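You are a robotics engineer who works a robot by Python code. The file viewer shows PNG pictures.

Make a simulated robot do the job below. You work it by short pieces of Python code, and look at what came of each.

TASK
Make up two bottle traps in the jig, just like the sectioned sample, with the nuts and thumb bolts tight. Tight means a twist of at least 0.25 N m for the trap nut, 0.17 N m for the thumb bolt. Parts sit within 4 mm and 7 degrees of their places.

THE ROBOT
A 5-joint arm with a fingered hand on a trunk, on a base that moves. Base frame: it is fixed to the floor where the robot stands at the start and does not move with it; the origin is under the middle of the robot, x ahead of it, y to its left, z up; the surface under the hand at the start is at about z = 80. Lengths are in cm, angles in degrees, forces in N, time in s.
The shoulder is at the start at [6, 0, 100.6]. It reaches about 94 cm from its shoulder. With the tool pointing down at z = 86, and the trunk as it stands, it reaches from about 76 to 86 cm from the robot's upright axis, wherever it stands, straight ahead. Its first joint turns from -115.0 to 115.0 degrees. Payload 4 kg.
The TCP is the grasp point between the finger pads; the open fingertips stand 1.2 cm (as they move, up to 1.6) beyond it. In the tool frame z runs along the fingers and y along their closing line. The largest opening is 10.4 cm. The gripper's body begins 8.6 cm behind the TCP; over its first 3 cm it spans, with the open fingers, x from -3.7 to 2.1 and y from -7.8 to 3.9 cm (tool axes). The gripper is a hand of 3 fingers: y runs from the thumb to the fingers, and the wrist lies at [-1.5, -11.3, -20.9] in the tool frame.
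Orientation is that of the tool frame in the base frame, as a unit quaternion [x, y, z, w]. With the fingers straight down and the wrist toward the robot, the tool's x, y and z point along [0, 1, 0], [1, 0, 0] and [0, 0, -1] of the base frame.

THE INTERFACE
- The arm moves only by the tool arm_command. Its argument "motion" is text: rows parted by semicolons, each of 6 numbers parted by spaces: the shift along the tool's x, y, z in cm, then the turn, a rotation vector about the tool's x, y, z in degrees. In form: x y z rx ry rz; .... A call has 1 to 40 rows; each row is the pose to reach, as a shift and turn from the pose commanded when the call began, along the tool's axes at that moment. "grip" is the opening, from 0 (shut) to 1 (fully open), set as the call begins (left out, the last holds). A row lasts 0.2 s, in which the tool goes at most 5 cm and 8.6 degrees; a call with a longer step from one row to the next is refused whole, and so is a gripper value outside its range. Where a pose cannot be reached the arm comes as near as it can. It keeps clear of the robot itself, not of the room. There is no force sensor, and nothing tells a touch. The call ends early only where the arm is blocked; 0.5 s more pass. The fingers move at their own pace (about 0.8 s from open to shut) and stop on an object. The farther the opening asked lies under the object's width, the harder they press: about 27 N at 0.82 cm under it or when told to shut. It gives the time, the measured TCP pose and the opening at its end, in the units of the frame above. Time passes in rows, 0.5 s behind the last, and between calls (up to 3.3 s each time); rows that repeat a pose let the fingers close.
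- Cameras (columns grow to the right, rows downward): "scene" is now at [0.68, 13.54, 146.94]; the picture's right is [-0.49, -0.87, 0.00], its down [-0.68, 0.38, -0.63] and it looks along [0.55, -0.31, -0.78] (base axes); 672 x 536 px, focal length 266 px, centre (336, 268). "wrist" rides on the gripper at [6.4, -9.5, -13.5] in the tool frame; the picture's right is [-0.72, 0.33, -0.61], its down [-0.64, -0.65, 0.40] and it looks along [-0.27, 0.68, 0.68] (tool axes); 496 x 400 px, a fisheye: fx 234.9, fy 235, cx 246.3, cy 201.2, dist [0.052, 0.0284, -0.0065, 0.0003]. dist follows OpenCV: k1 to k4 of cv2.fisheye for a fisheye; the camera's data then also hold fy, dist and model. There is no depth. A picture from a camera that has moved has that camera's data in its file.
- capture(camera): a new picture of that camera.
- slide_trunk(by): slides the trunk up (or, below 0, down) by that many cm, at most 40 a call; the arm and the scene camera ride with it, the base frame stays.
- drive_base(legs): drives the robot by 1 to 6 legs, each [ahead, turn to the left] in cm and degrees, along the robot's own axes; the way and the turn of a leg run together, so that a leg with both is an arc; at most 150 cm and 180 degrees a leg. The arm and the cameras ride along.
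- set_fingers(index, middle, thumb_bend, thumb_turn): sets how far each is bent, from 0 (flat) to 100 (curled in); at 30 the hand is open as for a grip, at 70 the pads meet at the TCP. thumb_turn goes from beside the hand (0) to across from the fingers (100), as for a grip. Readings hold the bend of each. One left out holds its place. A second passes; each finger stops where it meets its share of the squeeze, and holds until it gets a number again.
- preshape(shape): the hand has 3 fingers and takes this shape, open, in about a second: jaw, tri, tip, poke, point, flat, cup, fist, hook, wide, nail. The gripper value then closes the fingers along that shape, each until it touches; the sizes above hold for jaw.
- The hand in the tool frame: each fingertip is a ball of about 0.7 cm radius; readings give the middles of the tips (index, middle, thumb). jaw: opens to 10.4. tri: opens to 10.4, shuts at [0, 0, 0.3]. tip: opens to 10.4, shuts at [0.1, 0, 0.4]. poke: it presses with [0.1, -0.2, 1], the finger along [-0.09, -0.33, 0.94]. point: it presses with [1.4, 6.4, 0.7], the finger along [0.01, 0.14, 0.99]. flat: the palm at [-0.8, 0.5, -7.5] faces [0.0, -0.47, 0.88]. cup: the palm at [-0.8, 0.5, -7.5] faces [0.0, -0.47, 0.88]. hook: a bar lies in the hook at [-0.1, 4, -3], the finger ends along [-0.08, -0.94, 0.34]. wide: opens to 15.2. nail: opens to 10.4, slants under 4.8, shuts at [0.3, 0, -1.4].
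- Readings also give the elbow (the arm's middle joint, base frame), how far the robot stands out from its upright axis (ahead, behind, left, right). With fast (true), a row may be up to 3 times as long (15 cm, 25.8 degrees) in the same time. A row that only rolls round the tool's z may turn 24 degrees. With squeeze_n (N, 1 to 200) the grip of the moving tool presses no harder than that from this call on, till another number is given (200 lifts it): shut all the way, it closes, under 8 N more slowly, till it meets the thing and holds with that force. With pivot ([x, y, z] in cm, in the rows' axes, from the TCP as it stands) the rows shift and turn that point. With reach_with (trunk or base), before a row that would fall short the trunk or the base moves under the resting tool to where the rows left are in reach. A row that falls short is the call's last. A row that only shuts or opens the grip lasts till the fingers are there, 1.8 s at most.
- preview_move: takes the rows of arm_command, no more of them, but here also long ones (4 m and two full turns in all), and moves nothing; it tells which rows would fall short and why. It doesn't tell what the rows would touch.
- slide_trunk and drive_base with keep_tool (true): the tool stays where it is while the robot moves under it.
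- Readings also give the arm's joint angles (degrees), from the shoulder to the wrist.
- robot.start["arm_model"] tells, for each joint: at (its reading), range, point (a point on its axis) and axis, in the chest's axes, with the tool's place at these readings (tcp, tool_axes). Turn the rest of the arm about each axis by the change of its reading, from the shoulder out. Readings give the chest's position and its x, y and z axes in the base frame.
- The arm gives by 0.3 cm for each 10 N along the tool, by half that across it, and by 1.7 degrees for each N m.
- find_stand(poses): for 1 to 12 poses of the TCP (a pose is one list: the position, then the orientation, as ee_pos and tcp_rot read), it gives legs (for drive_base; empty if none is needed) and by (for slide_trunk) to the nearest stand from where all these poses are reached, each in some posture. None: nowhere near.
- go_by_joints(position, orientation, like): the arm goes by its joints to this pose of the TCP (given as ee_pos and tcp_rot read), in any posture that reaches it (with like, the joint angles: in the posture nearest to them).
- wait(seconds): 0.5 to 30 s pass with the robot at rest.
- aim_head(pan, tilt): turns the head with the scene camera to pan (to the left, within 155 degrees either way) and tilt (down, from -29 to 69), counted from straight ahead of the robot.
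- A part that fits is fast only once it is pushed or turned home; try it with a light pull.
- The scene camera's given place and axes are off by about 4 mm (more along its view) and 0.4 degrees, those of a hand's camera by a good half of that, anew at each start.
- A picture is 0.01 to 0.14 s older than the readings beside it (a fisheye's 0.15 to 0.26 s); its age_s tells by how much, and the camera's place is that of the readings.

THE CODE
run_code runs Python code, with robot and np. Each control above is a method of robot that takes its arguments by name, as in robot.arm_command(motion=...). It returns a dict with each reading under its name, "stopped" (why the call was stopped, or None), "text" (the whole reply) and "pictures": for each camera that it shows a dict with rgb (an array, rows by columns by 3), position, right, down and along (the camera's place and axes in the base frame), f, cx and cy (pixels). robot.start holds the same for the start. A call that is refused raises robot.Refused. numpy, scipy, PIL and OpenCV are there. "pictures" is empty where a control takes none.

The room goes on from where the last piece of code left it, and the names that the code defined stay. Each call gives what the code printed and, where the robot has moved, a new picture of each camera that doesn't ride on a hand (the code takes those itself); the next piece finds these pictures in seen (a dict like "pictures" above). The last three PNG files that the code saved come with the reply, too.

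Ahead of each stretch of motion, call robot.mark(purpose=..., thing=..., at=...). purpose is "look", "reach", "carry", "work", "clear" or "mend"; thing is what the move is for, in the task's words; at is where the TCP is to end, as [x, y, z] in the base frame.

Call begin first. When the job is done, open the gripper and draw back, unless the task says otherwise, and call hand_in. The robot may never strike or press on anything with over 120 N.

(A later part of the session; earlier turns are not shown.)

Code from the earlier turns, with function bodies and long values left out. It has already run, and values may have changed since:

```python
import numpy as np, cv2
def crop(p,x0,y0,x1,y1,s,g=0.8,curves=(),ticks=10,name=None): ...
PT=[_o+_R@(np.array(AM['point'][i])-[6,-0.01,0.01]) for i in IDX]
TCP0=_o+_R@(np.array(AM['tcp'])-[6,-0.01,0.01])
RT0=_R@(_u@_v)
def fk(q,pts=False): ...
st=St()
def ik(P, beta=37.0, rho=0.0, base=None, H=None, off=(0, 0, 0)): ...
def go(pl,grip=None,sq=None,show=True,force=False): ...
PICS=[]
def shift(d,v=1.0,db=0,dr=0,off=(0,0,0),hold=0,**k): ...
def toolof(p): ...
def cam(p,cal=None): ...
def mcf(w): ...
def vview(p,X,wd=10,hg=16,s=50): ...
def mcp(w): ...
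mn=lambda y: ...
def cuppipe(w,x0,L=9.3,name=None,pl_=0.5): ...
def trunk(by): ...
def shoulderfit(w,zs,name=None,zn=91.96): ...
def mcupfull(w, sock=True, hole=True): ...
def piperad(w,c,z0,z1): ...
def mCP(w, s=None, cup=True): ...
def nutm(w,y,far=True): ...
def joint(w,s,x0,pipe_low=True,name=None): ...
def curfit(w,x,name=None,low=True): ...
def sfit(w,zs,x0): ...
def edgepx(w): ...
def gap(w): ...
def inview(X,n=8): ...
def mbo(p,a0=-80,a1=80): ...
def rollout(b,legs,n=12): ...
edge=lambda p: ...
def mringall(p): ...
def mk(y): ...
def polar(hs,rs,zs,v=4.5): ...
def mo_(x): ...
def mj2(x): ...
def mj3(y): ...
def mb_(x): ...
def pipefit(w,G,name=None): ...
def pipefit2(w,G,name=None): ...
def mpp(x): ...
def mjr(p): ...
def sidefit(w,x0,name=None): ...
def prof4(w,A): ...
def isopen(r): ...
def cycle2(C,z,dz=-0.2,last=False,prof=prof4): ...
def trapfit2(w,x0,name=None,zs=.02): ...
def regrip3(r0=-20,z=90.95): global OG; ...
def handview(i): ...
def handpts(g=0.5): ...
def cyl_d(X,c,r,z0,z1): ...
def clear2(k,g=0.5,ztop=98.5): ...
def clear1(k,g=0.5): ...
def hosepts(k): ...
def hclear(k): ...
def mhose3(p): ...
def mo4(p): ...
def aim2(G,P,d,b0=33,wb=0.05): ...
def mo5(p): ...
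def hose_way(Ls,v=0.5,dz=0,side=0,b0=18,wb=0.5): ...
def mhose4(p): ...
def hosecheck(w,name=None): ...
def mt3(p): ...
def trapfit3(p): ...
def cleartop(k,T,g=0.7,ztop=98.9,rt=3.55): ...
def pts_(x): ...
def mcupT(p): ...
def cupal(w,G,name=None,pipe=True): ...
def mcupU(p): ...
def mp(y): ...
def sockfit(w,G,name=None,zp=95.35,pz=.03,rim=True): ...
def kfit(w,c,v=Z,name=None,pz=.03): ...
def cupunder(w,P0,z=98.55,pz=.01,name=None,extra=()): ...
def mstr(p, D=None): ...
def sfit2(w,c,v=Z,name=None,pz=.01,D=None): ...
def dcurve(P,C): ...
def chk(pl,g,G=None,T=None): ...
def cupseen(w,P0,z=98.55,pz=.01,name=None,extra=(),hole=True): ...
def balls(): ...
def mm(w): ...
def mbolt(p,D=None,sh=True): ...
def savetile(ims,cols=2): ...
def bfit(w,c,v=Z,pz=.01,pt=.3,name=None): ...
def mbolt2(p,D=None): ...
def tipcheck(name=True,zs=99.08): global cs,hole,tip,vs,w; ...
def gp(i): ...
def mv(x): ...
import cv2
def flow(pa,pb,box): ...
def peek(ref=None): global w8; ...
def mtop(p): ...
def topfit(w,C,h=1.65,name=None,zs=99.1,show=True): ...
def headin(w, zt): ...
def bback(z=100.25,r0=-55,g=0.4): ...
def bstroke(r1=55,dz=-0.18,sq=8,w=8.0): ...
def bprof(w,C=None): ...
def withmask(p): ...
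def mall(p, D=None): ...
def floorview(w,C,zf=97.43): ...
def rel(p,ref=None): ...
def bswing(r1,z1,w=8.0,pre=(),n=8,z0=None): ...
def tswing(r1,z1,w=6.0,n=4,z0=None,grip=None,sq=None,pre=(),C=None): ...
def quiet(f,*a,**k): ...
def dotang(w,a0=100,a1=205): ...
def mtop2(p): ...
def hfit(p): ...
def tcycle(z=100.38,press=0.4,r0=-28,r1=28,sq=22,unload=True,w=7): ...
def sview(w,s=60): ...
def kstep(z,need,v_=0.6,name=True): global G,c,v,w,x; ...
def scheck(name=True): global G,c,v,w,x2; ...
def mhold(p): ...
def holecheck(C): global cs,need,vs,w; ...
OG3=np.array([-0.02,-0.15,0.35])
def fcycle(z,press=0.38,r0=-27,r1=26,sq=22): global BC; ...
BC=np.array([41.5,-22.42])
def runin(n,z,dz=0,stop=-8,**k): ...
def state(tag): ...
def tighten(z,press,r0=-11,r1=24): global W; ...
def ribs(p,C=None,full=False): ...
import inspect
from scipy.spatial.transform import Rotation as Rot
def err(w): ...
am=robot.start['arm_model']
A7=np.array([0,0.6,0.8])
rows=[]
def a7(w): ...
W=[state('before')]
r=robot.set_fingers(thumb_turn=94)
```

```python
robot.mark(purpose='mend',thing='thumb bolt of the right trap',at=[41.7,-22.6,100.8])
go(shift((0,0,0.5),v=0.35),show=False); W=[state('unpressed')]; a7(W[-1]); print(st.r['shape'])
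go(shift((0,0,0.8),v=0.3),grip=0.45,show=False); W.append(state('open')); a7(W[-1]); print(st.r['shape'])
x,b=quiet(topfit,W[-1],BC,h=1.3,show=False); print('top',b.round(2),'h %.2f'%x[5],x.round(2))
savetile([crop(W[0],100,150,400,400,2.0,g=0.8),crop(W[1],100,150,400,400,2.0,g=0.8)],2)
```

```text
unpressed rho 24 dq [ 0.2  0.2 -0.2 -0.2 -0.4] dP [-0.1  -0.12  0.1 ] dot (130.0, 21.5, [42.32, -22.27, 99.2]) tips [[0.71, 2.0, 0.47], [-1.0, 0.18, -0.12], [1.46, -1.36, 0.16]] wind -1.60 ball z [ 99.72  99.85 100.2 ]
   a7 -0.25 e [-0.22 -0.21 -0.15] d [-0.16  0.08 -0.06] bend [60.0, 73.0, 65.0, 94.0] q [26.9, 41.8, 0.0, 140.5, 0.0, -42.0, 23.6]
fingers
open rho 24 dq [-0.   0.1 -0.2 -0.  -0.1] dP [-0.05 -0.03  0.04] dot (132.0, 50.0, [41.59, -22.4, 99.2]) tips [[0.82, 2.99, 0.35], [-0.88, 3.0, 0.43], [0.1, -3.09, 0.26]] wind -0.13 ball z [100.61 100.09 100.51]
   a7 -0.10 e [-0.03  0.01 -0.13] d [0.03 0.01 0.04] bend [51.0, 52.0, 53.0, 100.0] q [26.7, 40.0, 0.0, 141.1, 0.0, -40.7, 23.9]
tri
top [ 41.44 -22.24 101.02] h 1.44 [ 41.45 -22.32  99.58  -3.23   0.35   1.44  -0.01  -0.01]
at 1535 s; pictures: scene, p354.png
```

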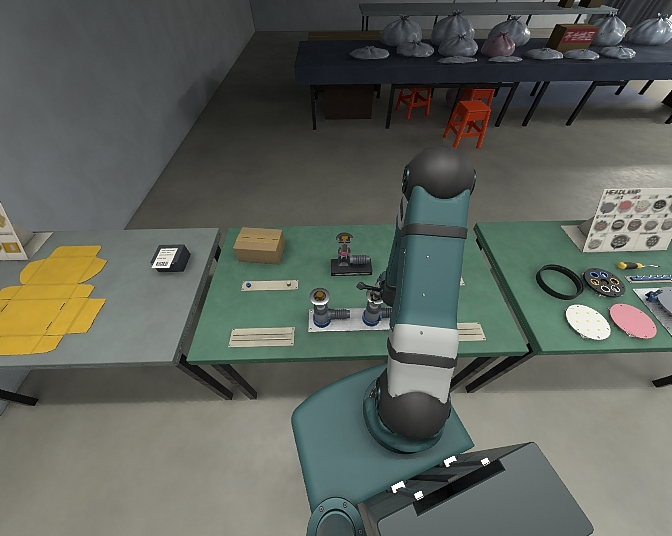

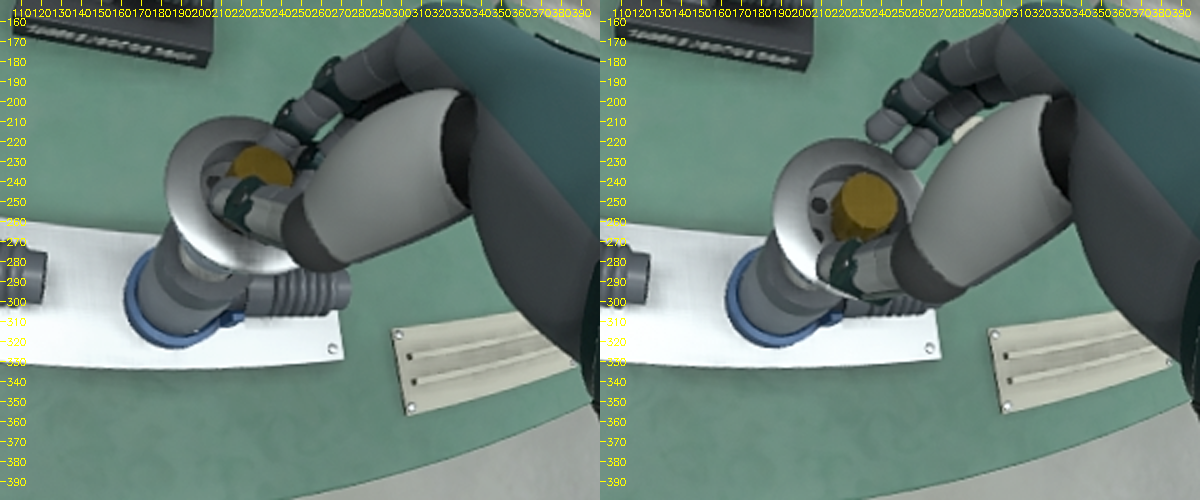

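```python
robot.mark(purpose='work',thing='thumb bolt of the right trap',at=[41.7,-22.6,100.2])
tighten(100.32,1.4,r0=-13,r1=22)
for p in W: a7(p)
```

```text
open rho -13 dq [-0.   0.1 -0.2  0.2 -0.3] dP [ 0.01 -0.07 -0.01] dot (135.0, 34.8, [41.55, -22.43, 99.2]) tips [[0.85, 2.8, 0.45], [-0.84, 2.88, 0.45], [-0.09, -2.81, 0.31]] wind 0.10 ball z [100.03 100.27 100.32]
top [ 41.64 -22.52 100.34] h 1.30 e [-0.1  -0.01  0.08]
shut rho -13 dq [ 0.1  0.1 -0.2  0.2 -0.2] dP [-0.02 -0.07  0.01] dot (135.0, 32.9, [41.66, -22.55, 99.2]) tips [[0.91, 1.36, 0.44], [-0.89, 1.46, 0.43], [-0.03, -1.72, 0.36]] wind 0.04 ball z [100.05 100.31 100.27]
pressed rho -13 dq [ 0.2 -1.9  0.4  1.1 -0.2] dP [-0.09 -0.11  1.11] dot (136.0, 31.5, [41.61, -22.56, 99.2]) tips [[1.01, 1.08, 0.3], [-0.79, 1.31, 0.3], [0.13, -1.81, 0.29]] wind -0.02 ball z [ 99.91 100.16 100.02]
turn rho 6 dq [ 0.1 -1.7  0.4  0.9 -0.4] dP [ 0.02 -0.03  1.07] dot (137.0, 27.2, [41.69, -22.71, 99.2]) tips [[1.02, 0.97, 0.34], [-0.64, 1.48, 0.34], [-0.53, -1.75, 0.19]] wind 0.72 ball z [ 99.98  99.89 100.02]
turn rho 22 dq [ 0.1 -1.6  0.5  0.7 -0.4] dP [-0.06 -0.02  0.96] dot (127.0, 34.1, [41.53, -22.75, 99.2]) tips [[1.02, 0.97, 0.34], [-0.64, 1.48, 0.34], [-0.54, -1.65, 0.24]] wind 0.73 ball z [100.1   99.72  99.81]
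   a7 -0.32 e [ 0.11 -0.19 -0.25] d [-0.01  0.05  0.06] bend [54.0, 54.0, 53.0, 100.0] q [23.4, 38.3, 0.0, 138.9, 0.0, -34.8, -13.3]
   a7 -0.17 e [ 0.11 -0.11 -0.13] d [-0.04  0.03  0.05] bend [65.0, 65.0, 61.0, 100.0] q [23.5, 38.3, 0.0, 138.9, 0.0, -34.8, -13.2]
   a7 -0.10 e [-0.39 -0.23  0.05] d [-0.29  0.05 -1.04] bend [67.0, 66.0, 61.0, 100.0] q [23.6, 39.4, 0.0, 138.5, 0.0, -36.0, -13.2]
   a7 -0.32 e [-0.53 -0.14 -0.3 ] d [ 0.04  0.11 -0.98] bend [69.0, 65.0, 62.0, 100.0] q [25.3, 39.7, 0.0, 138.7, 0.0, -35.9, 5.1]
   a7 -0.32 e [-0.48 -0.1  -0.33] d [ 0.15  0.06 -0.91] bend [69.0, 64.0, 62.0, 100.0] q [26.7, 41.3, 0.0, 140.3, 0.0, -41.1, 21.6]
at 1544 s; pictures: scene, p355.png
```

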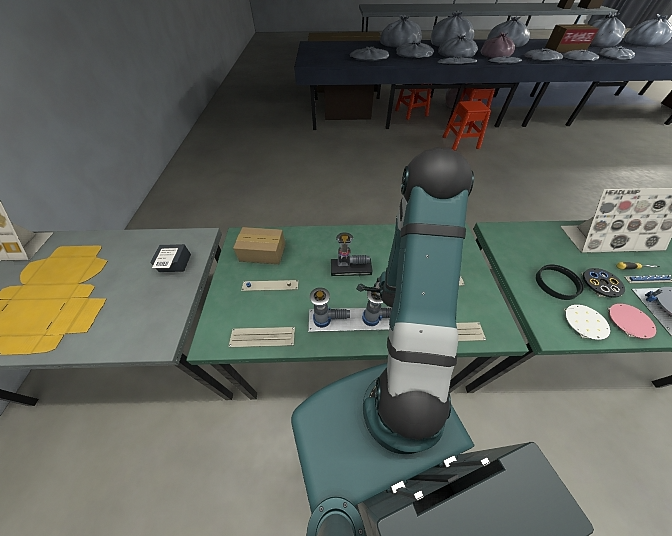

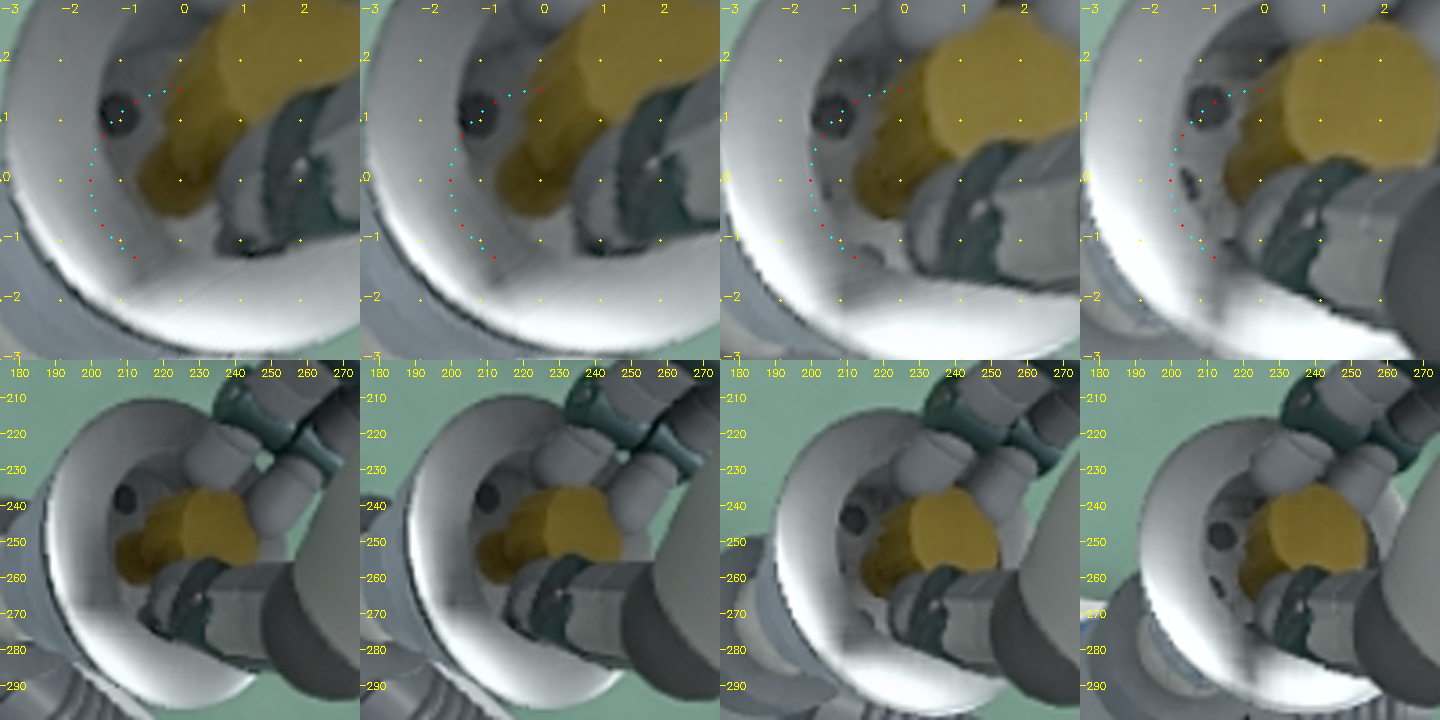

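```python
for i in range(550,len(PICS)):
    p=PICS[i]; print(i,p['r']['t'],p['r']['joint angles'],p['r']['bend'],np.round(p['cmd'][0],2))
op=[]
for i,p in enumerate(PICS):
    try:
        if p['r']['t']<1000 or p.get('model') is None: continue
        Pt,Rt=toolof(p); P,R=p['cmd'][0],p['cmd'][1]; t=np.array(p['r']['fingertips'])
        if t[0,1]<2: continue
        e=np.degrees(Rot.from_matrix(R.T@Rt).as_rotvec()); op.append((i,p['r']['joint angles'][6],e@A7,*(Pt-P)))
    except Exception: pass
op=np.array(op); print(op[:,2:].mean(0).round(2),op[:,2:].std(0).round(2)); print(op[-30:].round(2))
savetile([crop(W[0],0,0,496,400,1.5,g=0.7),crop(W[-1],0,0,496,400,1.5,g=0.7)],2)
```

```text
550 1516.8 [23.2, 38.3, 0.0, 138.9, 0.0, -35.0, -15.0] [54.0, 54.0, 54.0, 100.0] [ 41.85 -22.43 100.64]
551 1521.9 [26.9, 40.3, 0.0, 140.9, 0.0, -40.6, 22.7] [66.0, 66.0, 62.0, 100.0] [ 41.77 -22.63 100.48]
552 1524.4 [23.7, 38.5, 0.0, 138.8, 0.0, -34.8, -11.0] [54.0, 54.0, 54.0, 100.0] [ 41.84 -22.44 100.62]
553 1525.9 [23.7, 38.6, 0.0, 138.8, 0.0, -34.9, -11.0] [64.0, 65.0, 62.0, 100.0] [ 41.84 -22.44 100.62]
554 1527.4 [23.7, 39.2, 0.0, 138.6, 0.0, -35.6, -10.9] [65.0, 67.0, 62.0, 100.0] [ 41.84 -22.44  99.47]
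555 1529.1 [25.6, 39.7, 0.0, 138.8, 0.0, -35.9, 7.0] [65.0, 66.0, 62.0, 100.0] [ 41.82 -22.55  99.47]
556 1530.6 [27.1, 41.4, 0.0, 140.5, 0.0, -42.0, 22.9] [65.0, 65.0, 62.0, 100.0] [ 41.77 -22.64  99.46]
557 1530.6 [27.1, 41.4, 0.0, 140.5, 0.0, -42.0, 22.9] [65.0, 65.0, 62.0, 100.0] [ 41.77 -22.64  99.46]
558 1530.6 [27.1, 41.4, 0.0, 140.5, 0.0, -42.0, 22.9] [65.0, 65.0, 62.0, 100.0] [ 41.77 -22.64  99.46]
559 1531.8 [26.9, 42.2, 0.0, 140.4, 0.0, -42.7, 23.6] [62.0, 74.0, 63.0, 93.0] [ 41.77 -22.64  99.46]
560 1532.9 [26.9, 41.8, 0.0, 140.5, 0.0, -42.0, 23.6] [60.0, 73.0, 65.0, 94.0] [ 41.77 -22.64  99.96]
561 1535.3 [26.7, 40.0, 0.0, 141.1, 0.0, -40.7, 23.9] [51.0, 52.0, 53.0, 100.0] [ 41.77 -22.64 100.76]
562 1537.2 [23.4, 38.3, 0.0, 138.9, 0.0, -34.8, -13.3] [54.0, 54.0, 53.0, 100.0] [ 41.84 -22.43 100.66]
563 1539.1 [23.5, 38.3, 0.0, 138.9, 0.0, -34.8, -13.2] [65.0, 65.0, 61.0, 100.0] [ 41.84 -22.43 100.66]
564 1540.7 [23.6, 39.4, 0.0, 138.5, 0.0, -36.0, -13.2] [67.0, 66.0, 61.0, 100.0] [ 41.84 -22.43  99.26]
565 1542.1 [25.3, 39.7, 0.0, 138.7, 0.0, -35.9, 5.1] [69.0, 65.0, 62.0, 100.0] [ 41.83 -22.54  99.27]
566 1543.8 [26.7, 41.3, 0.0, 140.3, 0.0, -41.1, 21.6] [69.0, 64.0, 62.0, 100.0] [ 41.78 -22.63  99.26]
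[-0.    0.03 -0.    0.09] [0.14 0.07 0.1  0.09]
[[501.   -25.     0.03  -0.05   0.     0.05]
 [503.   -25.     0.03  -0.03  -0.05   0.05]
 [505.   -24.7    0.21   0.15   0.05   0.17]
 [507.   -24.9   -0.01   0.06   0.06   0.08]
 [509.   -25.     0.05  -0.04  -0.04   0.04]
 [511.   -25.     0.03   0.    -0.06   0.1 ]
 [513.   -24.7    0.27   0.04   0.02   0.07]
 [515.   -24.9    0.07  -0.01   0.06   0.08]
 [517.   -21.9    0.06  -0.02  -0.03   0.14]
 [519.   -21.9    0.19   0.    -0.06   0.12]
 [521.   -21.9    0.03   0.08  -0.02   0.05]
 [523.   -22.    -0.     0.08   0.01   0.09]
 [525.   -21.8    0.19  -0.04  -0.02   0.13]
 [527.   -22.     0.05  -0.01   0.02   0.05]
 [529.   -21.7    0.33   0.     0.04   0.03]
 [530.   -16.1   -0.18  -0.03  -0.05  -0.06]
 [532.   -15.9    0.12   0.02  -0.02  -0.  ]
 [534.   -16.2   -0.12  -0.02  -0.05   0.  ]
 [536.   -15.9   -0.01   0.07   0.07   0.03]
 [538.   -15.9    0.06  -0.11   0.03   0.03]
 [540.   -16.     0.07   0.    -0.08   0.02]
 [542.   -15.     0.01   0.03  -0.    -0.01]
 [544.   -15.     0.03   0.1   -0.04   0.06]
 [546.   -15.     0.01   0.01  -0.09   0.13]
 [548.   -14.9    0.04  -0.    -0.03   0.08]
 [550.   -15.     0.02   0.03   0.02   0.05]
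 [552.   -11.     0.08   0.03  -0.07  -0.06]
 [560.    23.6   -0.25  -0.03  -0.19   0.02]
 [561.    23.9   -0.1    0.03   0.03  -0.03]
 [562.   -13.3   -0.32   0.05  -0.02  -0.06]]
at 1544 s; pictures: p356.png
```

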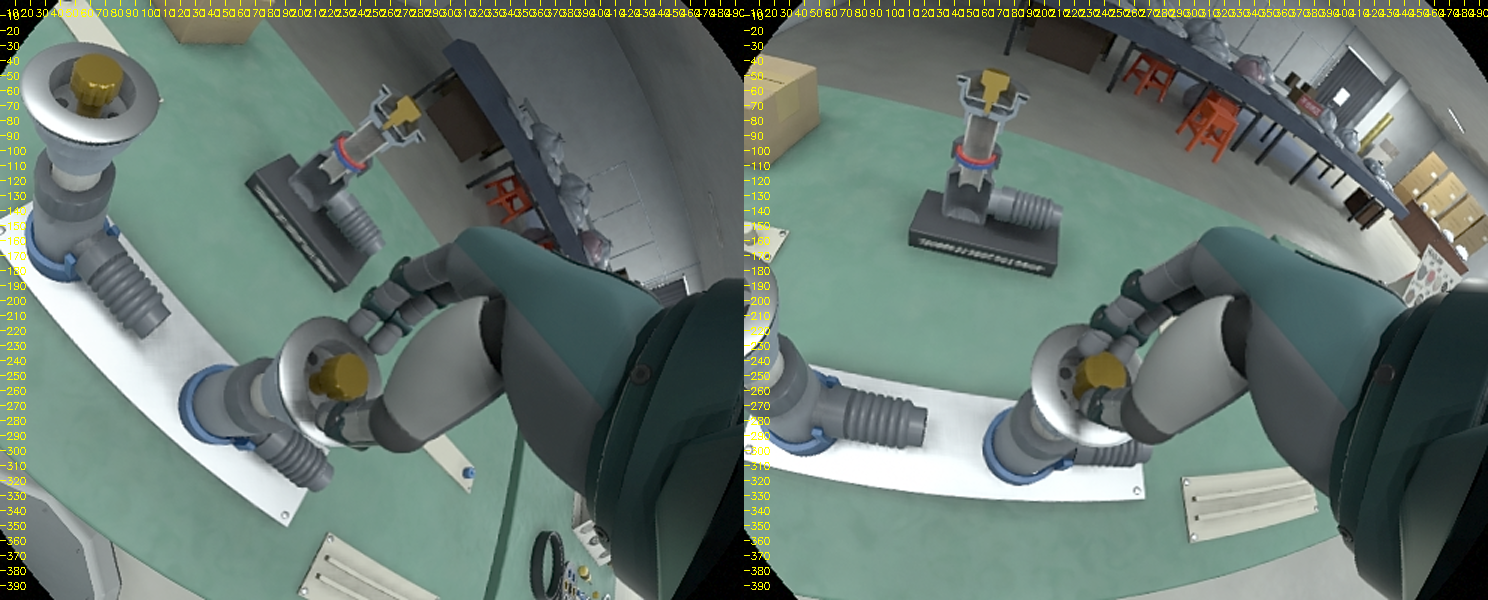

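```python
from scipy.optimize import least_squares
def gray(p): 
    g=np.asarray(p['rgb'],np.float32).mean(2); g=np.log(g+12); g=g-cv2.GaussianBlur(g,(0,0),8)
    return np.clip(128+g*170,0,255).astype(np.uint8)
Kf=np.array([[234.9,0,246.3],[0,235,201.2],[0,0,1]]); Df=np.array([0.052,0.0284,-0.0065,0.0003])
def urays(uv):
    x=(uv[:,0]-246.3)/234.9; y=(uv[:,1]-201.2)/235; rd=np.hypot(x,y); th=rd.copy()
    for _ in range(30): th=rd/(1+Df[0]*th**2+Df[1]*th**4+Df[2]*th**6+Df[3]*th**8)
    s=np.sin(th)/np.maximum(rd,1e-9); return np.c_[x*s,y*s,np.cos(th)]
def uproj(X):
    r=np.hypot(X[:,0],X[:,1]); th=np.arctan2(r,X[:,2]); rd=th*(1+Df[0]*th**2+Df[1]*th**4+Df[2]*th**6+Df[3]*th**8)
    return np.c_[246.3+234.9*rd*X[:,0]/r,201.2+235*rd*X[:,1]/r]
def cpose(p):
    c=cam(p) if 'raw' not in p else p
    return np.array(c['position'],float),np.c_[c['right'],c['down'],c['along']]
HM=np.zeros((400,496),np.uint8)
cv2.fillPoly(HM,[np.array([[170,200],[215,190],[260,160],[305,140],[380,150],[440,175],[496,175],[496,400],[385,400],[380,330],[300,305],[270,330],[150,335],[150,270]])],1)
def relpose(pa,pb,dbg=False):
    Ca,Ra=cpose(pa); Cb,Rb=cpose(pb); A,B=gray(pa),gray(pb)
    yy,xx=np.mgrid[:400,:496]; m=((HM==0)&(np.hypot(xx-246,yy-201)<272)&(xx>10)&(xx<486)&(yy>10)&(yy<390)).astype(np.uint8)
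    f=cv2.goodFeaturesToTrack(A,900,0.01,5,mask=m,blockSize=7).reshape(-1,2)
    d=urays(f)@Ra.T; s=(80.2-Ca[2])/np.minimum(d[:,2],-1e-3); X=Ca+d*s[:,None]
    far=(X[:,0]>125)&(d[:,2]>-0.33)
    s0=np.minimum(-Ca[2]/np.minimum(d[:,2],-1e-3),330); X[far]=(Ca+d*s0[:,None])[far]
    near=(X[:,0]>28)&(X[:,0]<62)&(np.abs(X[:,1]+15)<55)
    k=far|near; f=f[k]; X=X[k]; far=far[k]
    g0=uproj((X-Cb)@Rb).astype(np.float32)
    g,ok,er=cv2.calcOpticalFlowPyrLK(A,B,f.astype(np.float32),g0.copy(),winSize=(13,13),maxLevel=1,criteria=(3,50,0.001),flags=cv2.OPTFLOW_USE_INITIAL_FLOW)
    k=ok.ravel()>0; X=X[k]; g=g[k]; far=far[k]
    wgt=np.where(far,1,0.4)[:,None]
    res=lambda x:((uproj((X-Cb-x[3:])@(Rot.from_rotvec(np.radians(x[:3])).as_matrix()@Rb))-g)*wgt).ravel()
    o=least_squares(res,np.zeros(6),loss='soft_l1',f_scale=0.2); o=least_squares(res,o.x,loss='cauchy',f_scale=0.12)
    dR=Rot.from_rotvec(np.radians(o.x[:3])).as_matrix()
    Pt,Rt=toolof(pb); Pt=Cb+o.x[3:]+dR@(Pt-Cb); Rt=dR@Rt
    Pa,Rta=toolof(pa)
    def er(P,R,p): 
        Pc,Rc=p['cmd'][0],p['cmd'][1]; return np.degrees(Rot.from_matrix(Rc.T@R).as_rotvec()),P-Pc
    ea,da=er(Pa,Rta,pa); eb,db=er(Pt,Rt,pb)
    return eb-ea,db-da,far.sum(),(~far).sum(),np.median(np.abs(o.fun))
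def rel(a,b):
    pa=PICS[a] if isinstance(a,int) else a; pb=PICS[b] if isinstance(b,int) else b
    e,d,nf,nn,md=relpose(pa,pb); t=np.array(pb['r']['fingertips'])
    print(a if isinstance(a,int) else '',b if isinstance(b,int) else '','a7 %.2f'%(e@A7),'e',e.round(2),'dP',d.round(2),'n',nf,nn,'%.2f'%md,'thumb x',t[2,0])
for a,b in [(556,557),(556,558),(561,556),(561,559),(561,560),(561,551),(561,549),(561,547),(561,545),(561,543),(561,566),(552,553),(552,554),(562,563),(562,564),(562,552),(562,550),(562,548),(562,546)]: rel(a,b)
```

```text
556 557 a7 0.00 e [ 0.  0. -0.] dP [-0. -0.  0.] n 173 53 0.00 thumb x -0.52
556 558 a7 -0.00 e [ 0.  0. -0.] dP [-0. -0.  0.] n 173 53 0.00 thumb x -0.52
561 556 a7 -2.00 e [-0.21 -1.28 -1.54] dP [ 0.04 -0.24  0.7 ] n 172 60 0.09 thumb x -0.52
561 559 a7 -0.57 e [-0.64 -0.4  -0.41] dP [ 0.03 -0.38  0.27] n 172 60 0.10 thumb x 1.58
561 560 a7 -0.13 e [-0.27 -0.12 -0.07] dP [ 0.07 -0.13 -0.08] n 172 61 0.08 thumb x 1.46
561 551 a7 -0.02 e [-0.08 -0.08  0.04] dP [ 0.02 -0.09  0.04] n 172 61 0.07 thumb x 0.13
561 549 a7 -0.42 e [-0.12 -0.39 -0.23] dP [-0.01 -0.26  0.03] n 172 61 0.07 thumb x -0.03
561 547 a7 -0.25 e [ 0.01 -0.37 -0.03] dP [-0.05 -0.27 -0.03] n 172 61 0.08 thumb x -0.02
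561 545 a7 -0.23 e [-0.11 -0.31 -0.05] dP [ 0.03 -0.29 -0.06] n 172 61 0.08 thumb x 0.03
561 543 a7 -0.51 e [-0.17 -0.4  -0.33] dP [ 0.03 -0.22 -0.1 ] n 172 61 0.08 thumb x -0.09
561 566 a7 -0.58 e [-0.42 -0.28 -0.52] dP [0.07 0.03 0.87] n 172 61 0.10 thumb x -0.54
552 553 a7 -0.00 e [ 0.04 -0.08  0.06] dP [-0.01 -0.08 -0.09] n 71 125 0.06 thumb x 0.08
552 554 a7 0.03 e [-0.32 -0.12  0.13] dP [-0.08 -0.06  0.87] n 71 125 0.08 thumb x 0.08
562 563 a7 -0.48 e [-0.04 -0.27 -0.4 ] dP [0.03 0.05 0.  ] n 62 123 0.05 thumb x -0.03
562 564 a7 -0.53 e [-0.49 -0.51 -0.28] dP [0.   0.02 1.05] n 62 123 0.12 thumb x 0.13
562 552 a7 -0.10 e [-0.14  0.11 -0.2 ] dP [0.02 0.01 0.08] n 62 123 0.12 thumb x 0.05
562 550 a7 -0.14 e [ 0.15 -0.2  -0.03] dP [ 0.06  0.09 -0.1 ] n 62 123 0.14 thumb x -0.06
562 548 a7 -0.25 e [ 0.11 -0.27 -0.1 ] dP [ 0.03  0.11 -0.16] n 62 123 0.15 thumb x 0.0
562 546 a7 -0.40 e [ 0.16 -0.38 -0.21] dP [ 0.09  0.05 -0.09] n 62 123 0.15 thumb x 0.03
at 1544 s; pictures: none, as the robot has not moved
```

```python
print([PICS[i]['age_s'] for i in range(543,567)])
r=robot.wait(seconds=0.5); st.r=r
WA=state('settled'); a7(WA); rel(566,WA); rel(561,WA)
```

```text
[0.226, 0.198, 0.218, 0.226, 0.214, 0.223, 0.209, 0.201, 0.226, 0.205, 0.213, 0.22, 0.211, 0.219, 0.219, 0.219, 0.224, 0.197, 0.225, 0.201, 0.211, 0.202, 0.209, 0.217]
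settled rho 22 dq [ 0.1 -1.6  0.4  0.8 -0.3] dP [-0.03  0.01  0.96] dot (129.0, 32.7, [41.59, -22.76, 99.2]) tips [[1.02, 0.97, 0.34], [-0.64, 1.48, 0.34], [-0.54, -1.65, 0.24]] wind 0.73 ball z [100.1   99.71  99.81]
   a7 -0.30 e [-0.42 -0.05 -0.33] d [ 0.19  0.08 -0.9 ] bend [68.0, 64.0, 62.0, 100.0] q [26.7, 41.3, 0.0, 140.2, 0.0, -41.0, 21.7]
566  a7 0.34 e [-0.01  0.21  0.27] dP [0.03 0.02 0.02] n 177 49 0.05 thumb x -0.54
561  a7 -0.23 e [-0.44 -0.06 -0.25] dP [0.1  0.05 0.86] n 172 61 0.09 thumb x -0.54
at 1544 s; pictures: scene
```

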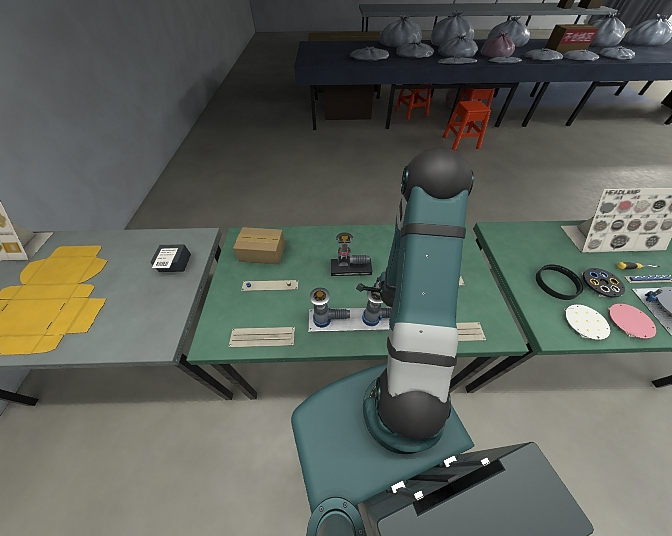

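```python
robot.mark(purpose='work',thing='thumb bolt of the right trap',at=[41.7,-22.5,100.3])
go(shift((0,0,1.0),v=0.35),show=False); WB=state('unpressed'); a7(WB); rel(WA,WB)
go(shift((0,0,0.3),v=0.2),grip=0.45,show=False); WC=state('open'); a7(WC); rel(WC,WA); rel(WC,WB); rel(561,WC)
```

```text
unpressed rho 22 dq [ 0.1  0.  -0.2  0.  -0.2] dP [ 0.09 -0.15  0.06] dot (128.0, 30.7, [41.58, -22.84, 99.2]) tips [[1.02, 0.97, 0.34], [-0.64, 1.48, 0.34], [-0.44, -1.74, 0.21]] wind 0.63 ball z [100.27  99.88 100.05]
   a7 -0.17 e [-0.05 -0.1  -0.14] d [-0.08  0.08 -0.12] bend [68.0, 64.0, 62.0, 100.0] q [26.7, 40.6, 0.0, 140.5, 0.0, -40.3, 21.8]
  a7 0.08 e [ 0.3  -0.03  0.12] dP [-0.   -0.03 -0.83] n 170 56 0.05 thumb x -0.44
open rho 22 dq [ 0.   0.2 -0.1 -0.3  0. ] dP [-0.16 -0.12  0.06] dot (130.0, 42.4, [41.67, -22.74, 99.2]) tips [[0.92, 3.06, 0.34], [-0.89, 3.4, 0.44], [-0.02, -3.13, 0.3]] wind 0.04 ball z [100.49  99.96 100.28]
   a7 -0.07 e [-0.18 -0.01 -0.08] d [-0.04  0.03 -0.04] bend [52.0, 49.0, 51.0, 100.0] q [26.6, 40.2, 0.0, 140.8, 0.0, -40.2, 22.0]
  a7 -0.35 e [-0.3  -0.17 -0.31] dP [0.03 0.01 0.8 ] n 175 53 0.06 thumb x -0.54
  a7 -0.26 e [-0.01 -0.17 -0.19] dP [ 0.01 -0.03 -0.04] n 175 53 0.05 thumb x -0.44
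561  a7 0.13 e [-0.15  0.13  0.06] dP [0.07 0.04 0.02] n 172 61 0.07 thumb x -0.02
at 1547 s; pictures: scene
```

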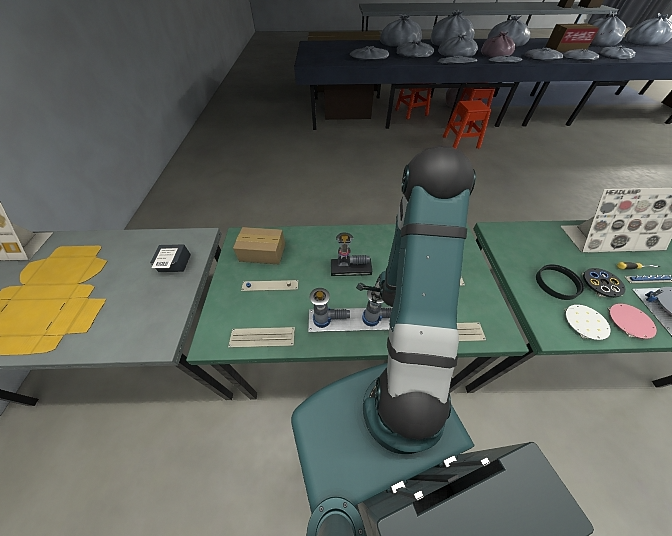

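```python
tswing(0,100.3,w=8.4,grip=0.4); W=[state('open')]; x,b=quiet(topfit,W[0],BC,h=1.3,show=False); Pt,Rt=toolof(W[0]); print('top',b.round(2),'h %.2f'%x[5],'e',(b-Pt-Rt@OG3).round(2))
go(shift((0,0,0)),grip=0,sq=200,show=False); W.append(state('shut')); t=np.array(st.r['fingertips']); a7(W[-1]); rel(W[0],W[1])
if min(t[0,1],t[1,1])<0.8 or t[2,1]>-1.35 or max(t[0,1],t[1,1])>1.8: print('BAD CLOSE')
else:
    go(shift((0,0,-1.5),v=0.4,hold=2),show=False); W.append(state('pressed')); a7(W[-1]); rel(W[1],W[2])
savetile([sview(p) for p in W[1:]]+[crop(p,175,200,275,300,3.6,g=0.7) for p in W[1:]],len(W)-1)
```

```text
open rho 0 dq [ 0.1  0.2 -0.3  0.2  0.1] dP [-0.03 -0.15 -0.01] dot (132.0, 34.9, [41.63, -22.5, 99.2]) tips [[0.87, 2.82, 0.42], [-0.93, 2.73, 0.36], [-0.05, -2.94, 0.33]] wind 0.02 ball z [100.23 100.29 100.33]
top [ 41.63 -22.46 100.53] h 1.35 e [-0.13  0.14  0.23]
shut rho 0 dq [ 0.1  0.2 -0.3  0.1  0.2] dP [-0.01 -0.12 -0.03] dot (131.0, 25.8, [41.91, -22.61, 99.2]) tips [[0.79, 1.52, 0.42], [-1.06, 1.42, 0.41], [0.07, -1.67, 0.32]] wind -0.21 ball z [100.23 100.23 100.33]
   a7 0.24 e [0.09 0.11 0.22] d [-0.06  0.12  0.  ] bend [64.0, 65.0, 63.0, 100.0] q [24.8, 38.4, 0.0, 138.7, 0.0, -34.1, 0.2]
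  a7 -1.97 e [ 0.29 -1.1  -1.64] dP [ 0.04  0.06 -0.03] n 137 81 0.12 thumb x 0.07
pressed rho 0 dq [ 0.2 -1.9  0.4  1.2  0.1] dP [ 0.02 -0.13  1.18] dot (132.0, 24.2, [41.76, -22.59, 99.2]) tips [[0.96, 1.31, 0.29], [-0.89, 1.24, 0.32], [0.0, -1.78, 0.29]] wind 0.03 ball z [100.02  99.99  99.99]
   a7 0.25 e [-0.51  0.08  0.25] d [-0.13  0.17 -1.15] bend [66.0, 66.0, 61.0, 100.0] q [24.9, 39.5, 0.0, 138.3, 0.0, -35.2, 0.1]
  a7 -0.01 e [-0.64 -0.07  0.04] dP [-0.02 -0.01  1.16] n 125 92 0.09 thumb x 0.0
at 1552 s; pictures: scene, p357.png
```

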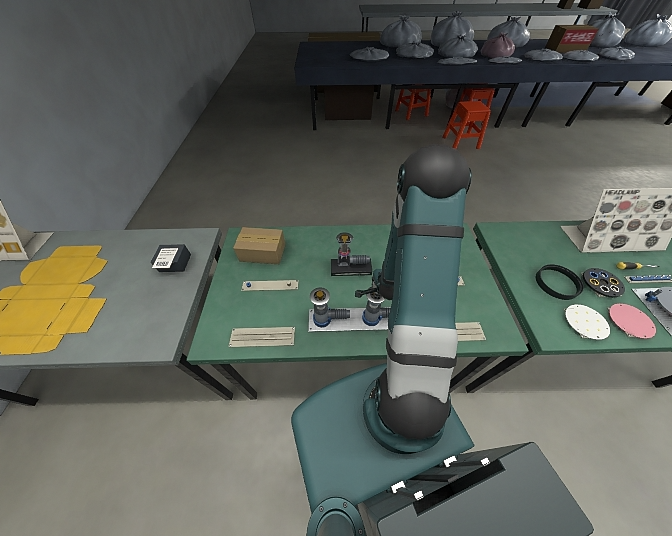

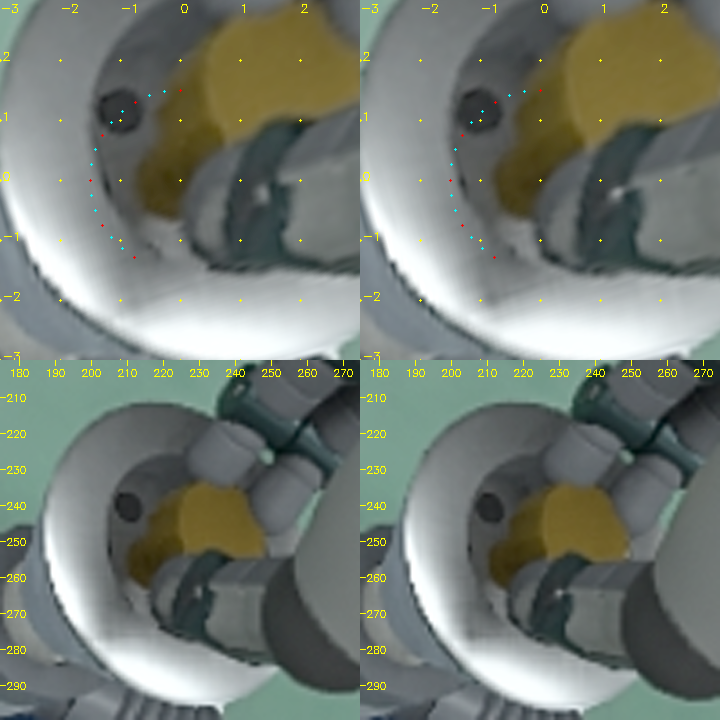

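```python
W0=W[-1]; WT=[W0]
def tstep(v):
    st.r=robot.set_fingers(thumb_turn=v); w=state('thumb %g'%v); a7(w); rel(W0,w); WT.append(w)
    savetile([sview(p) for p in WT[-4:]]+[crop(p,175,200,275,300,3.6,g=0.7) for p in WT[-4:]],len(WT[-4:]))
tstep(98)
```

```text
Traceback (most recent call last):
  File "code461", line 6, in <module>
    tstep(98)
    ~~~~~^^^^
  File "code461", line 4, in tstep
    st.r=robot.set_fingers(thumb_turn=v); w=state('thumb %g'%v); a7(w); rel(W0,w); WT.append(w)
                                            ~~~~~^^^^^^^^^^^^^^
  File "code445", line 3, in state
    q=np.array(st.r['joint angles'])[[0,1,3,5,6]]-ik(st.P,st.beta,st.rho)['q']; dP=np.array(st.r['ee_pos'])-st.P
                                                  ~~^^^^^^^^^^^^^^^^^^^^^
TypeError: unsupported operand type(s) for +: 'dict' and 'float'
at 1553 s; pictures: scene
```

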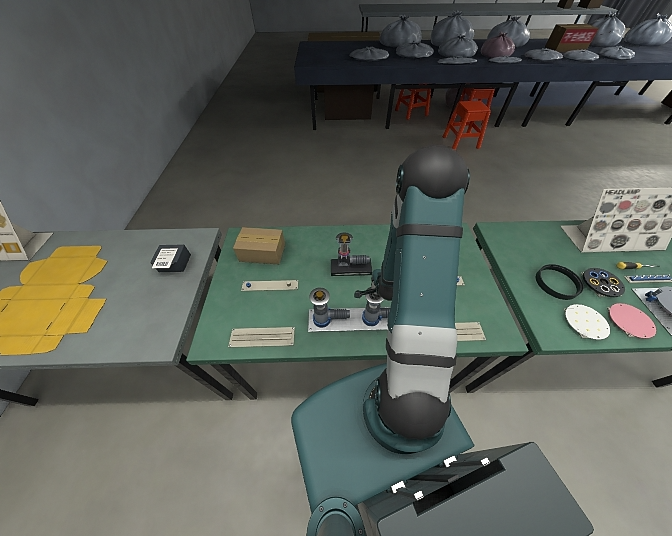

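```python
PB0=W0
import types
newn={'W0','WA','WB','WC','WT','A7','HM','Kf','Df','gray','rel','err','a7','rows','op','am','urays','uproj','cpose','relpose','Rot','tstep'}
def names(c):
    s=set(c.co_names)
    for k in c.co_consts:
        if isinstance(k,types.CodeType): s|=names(k)
    return s
for n,f in list(globals().items()):
    if isinstance(f,types.FunctionType) and n not in newn and f.__globals__ is globals():
        u=names(f.__code__)&newn
        if u: print(n,u,f.__code__.co_filename)
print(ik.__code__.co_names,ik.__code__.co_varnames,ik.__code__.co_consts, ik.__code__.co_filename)
import linecache
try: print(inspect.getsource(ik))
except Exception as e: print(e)
```

```text
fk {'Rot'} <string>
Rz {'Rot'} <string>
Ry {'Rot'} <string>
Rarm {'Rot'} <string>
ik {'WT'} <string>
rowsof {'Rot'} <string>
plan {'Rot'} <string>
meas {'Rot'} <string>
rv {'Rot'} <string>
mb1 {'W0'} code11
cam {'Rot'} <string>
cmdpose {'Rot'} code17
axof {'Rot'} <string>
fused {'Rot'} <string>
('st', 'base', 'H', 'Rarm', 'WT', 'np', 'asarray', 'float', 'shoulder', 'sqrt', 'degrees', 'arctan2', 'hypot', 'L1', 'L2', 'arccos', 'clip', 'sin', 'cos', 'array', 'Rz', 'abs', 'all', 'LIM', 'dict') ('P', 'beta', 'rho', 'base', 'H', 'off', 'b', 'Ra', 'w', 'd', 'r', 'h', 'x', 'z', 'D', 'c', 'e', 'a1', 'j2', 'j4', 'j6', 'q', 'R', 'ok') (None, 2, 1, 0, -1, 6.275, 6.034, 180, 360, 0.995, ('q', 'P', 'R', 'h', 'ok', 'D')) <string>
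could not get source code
at 1553 s; pictures: none, as the robot has not moved
```

```python
TL=WT
import dis
ins=[(i.opname,i.argrepr) for i in dis.get_instructions(ik)]
k=[i for i,x in enumerate(ins) if 'WT' in x[1]]
for kk in k: print(ins[max(0,kk-14):kk+12])
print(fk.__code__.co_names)
Tm=np.array(am['tool_axes']); d=np.array(am['point'][5])-np.array(am['tcp']); print(Tm@d, Tm.T@d)
for n,v in list(globals().items()):
    if isinstance(v,np.ndarray) and v.shape==(3,) and abs(np.linalg.norm(v)-23.8)<1: print(n,v)
```

```text
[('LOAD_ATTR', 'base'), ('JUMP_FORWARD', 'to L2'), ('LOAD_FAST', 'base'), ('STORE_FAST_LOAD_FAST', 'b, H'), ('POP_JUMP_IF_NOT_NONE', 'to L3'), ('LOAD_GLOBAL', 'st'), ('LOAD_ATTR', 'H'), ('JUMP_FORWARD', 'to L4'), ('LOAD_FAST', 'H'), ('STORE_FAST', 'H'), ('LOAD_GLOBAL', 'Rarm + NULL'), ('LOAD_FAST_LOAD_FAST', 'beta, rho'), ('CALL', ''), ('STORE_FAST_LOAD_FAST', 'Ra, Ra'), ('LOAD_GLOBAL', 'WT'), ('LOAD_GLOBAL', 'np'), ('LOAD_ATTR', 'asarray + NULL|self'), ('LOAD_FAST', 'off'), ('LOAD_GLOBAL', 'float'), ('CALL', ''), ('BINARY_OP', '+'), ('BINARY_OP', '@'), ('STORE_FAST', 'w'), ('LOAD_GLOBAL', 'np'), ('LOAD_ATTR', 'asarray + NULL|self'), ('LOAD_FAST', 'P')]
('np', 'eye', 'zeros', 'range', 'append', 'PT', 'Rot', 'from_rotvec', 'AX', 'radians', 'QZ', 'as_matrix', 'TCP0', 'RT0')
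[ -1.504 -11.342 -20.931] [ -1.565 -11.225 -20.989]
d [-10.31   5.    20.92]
at 1553 s; pictures: none, as the robot has not moved
```

```python
cand=RT0.T@(TCP0-np.array(PT[5])) if len(PT)==7 else RT0.T@(TCP0-np.array(PT[3])); print(cand,len(PT))
WT=np.array([1.504,11.342,20.931]); print(ik(st.P,st.beta,st.rho)['q'].round(2),'expected [24.7 41.4 137.9 -36.4 0]')
WT=cand; k_=ik(st.P,st.beta,st.rho); print(k_['q'].round(2), np.abs(k_['R']-st.R).max())
def tstep(v,move=True):
    if move: st.r=robot.set_fingers(thumb_turn=v)
    w=state('thumb %g'%v); a7(w); rel(PB0,w); TL.append(w)
    savetile([sview(p) for p in TL[-4:]]+[crop(p,175,200,275,300,3.6,g=0.7) for p in TL[-4:]],len(TL[-4:]))
tstep(98,False)
```

```text
[ 1.504 11.341 20.93 ] 5
[ 24.7   41.41 137.95 -36.36   0.  ] expected [24.7 41.4 137.9 -36.4 0]
[ 24.7   41.42 137.94 -36.36   0.  ] 1.1479528051749899e-05
thumb 98 rho 0 dq [-0.1 -1.5  0.3  0.8  0. ] dP [ 0.17 -0.19  0.97] dot (131.0, 26.8, [41.77, -22.28, 99.2]) tips [[0.8, 1.18, 0.37], [-0.85, 1.02, 0.08], [0.85, -1.73, 0.24]] wind -0.88 ball z [ 99.77 100.06  99.88]
   a7 -0.03 e [-0.49  0.06 -0.08] d [ 0.03  0.17 -0.98] bend [67.0, 70.0, 62.0, 97.0] q [24.6, 39.9, 0.0, 138.2, 0.0, -35.6, 0.0]
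  a7 -0.17 e [ 0.07 -0.08 -0.16] dP [ 0.11  0.03 -0.3 ] n 134 90 0.07 thumb x 0.85
at 1553 s; pictures: p358.png
```

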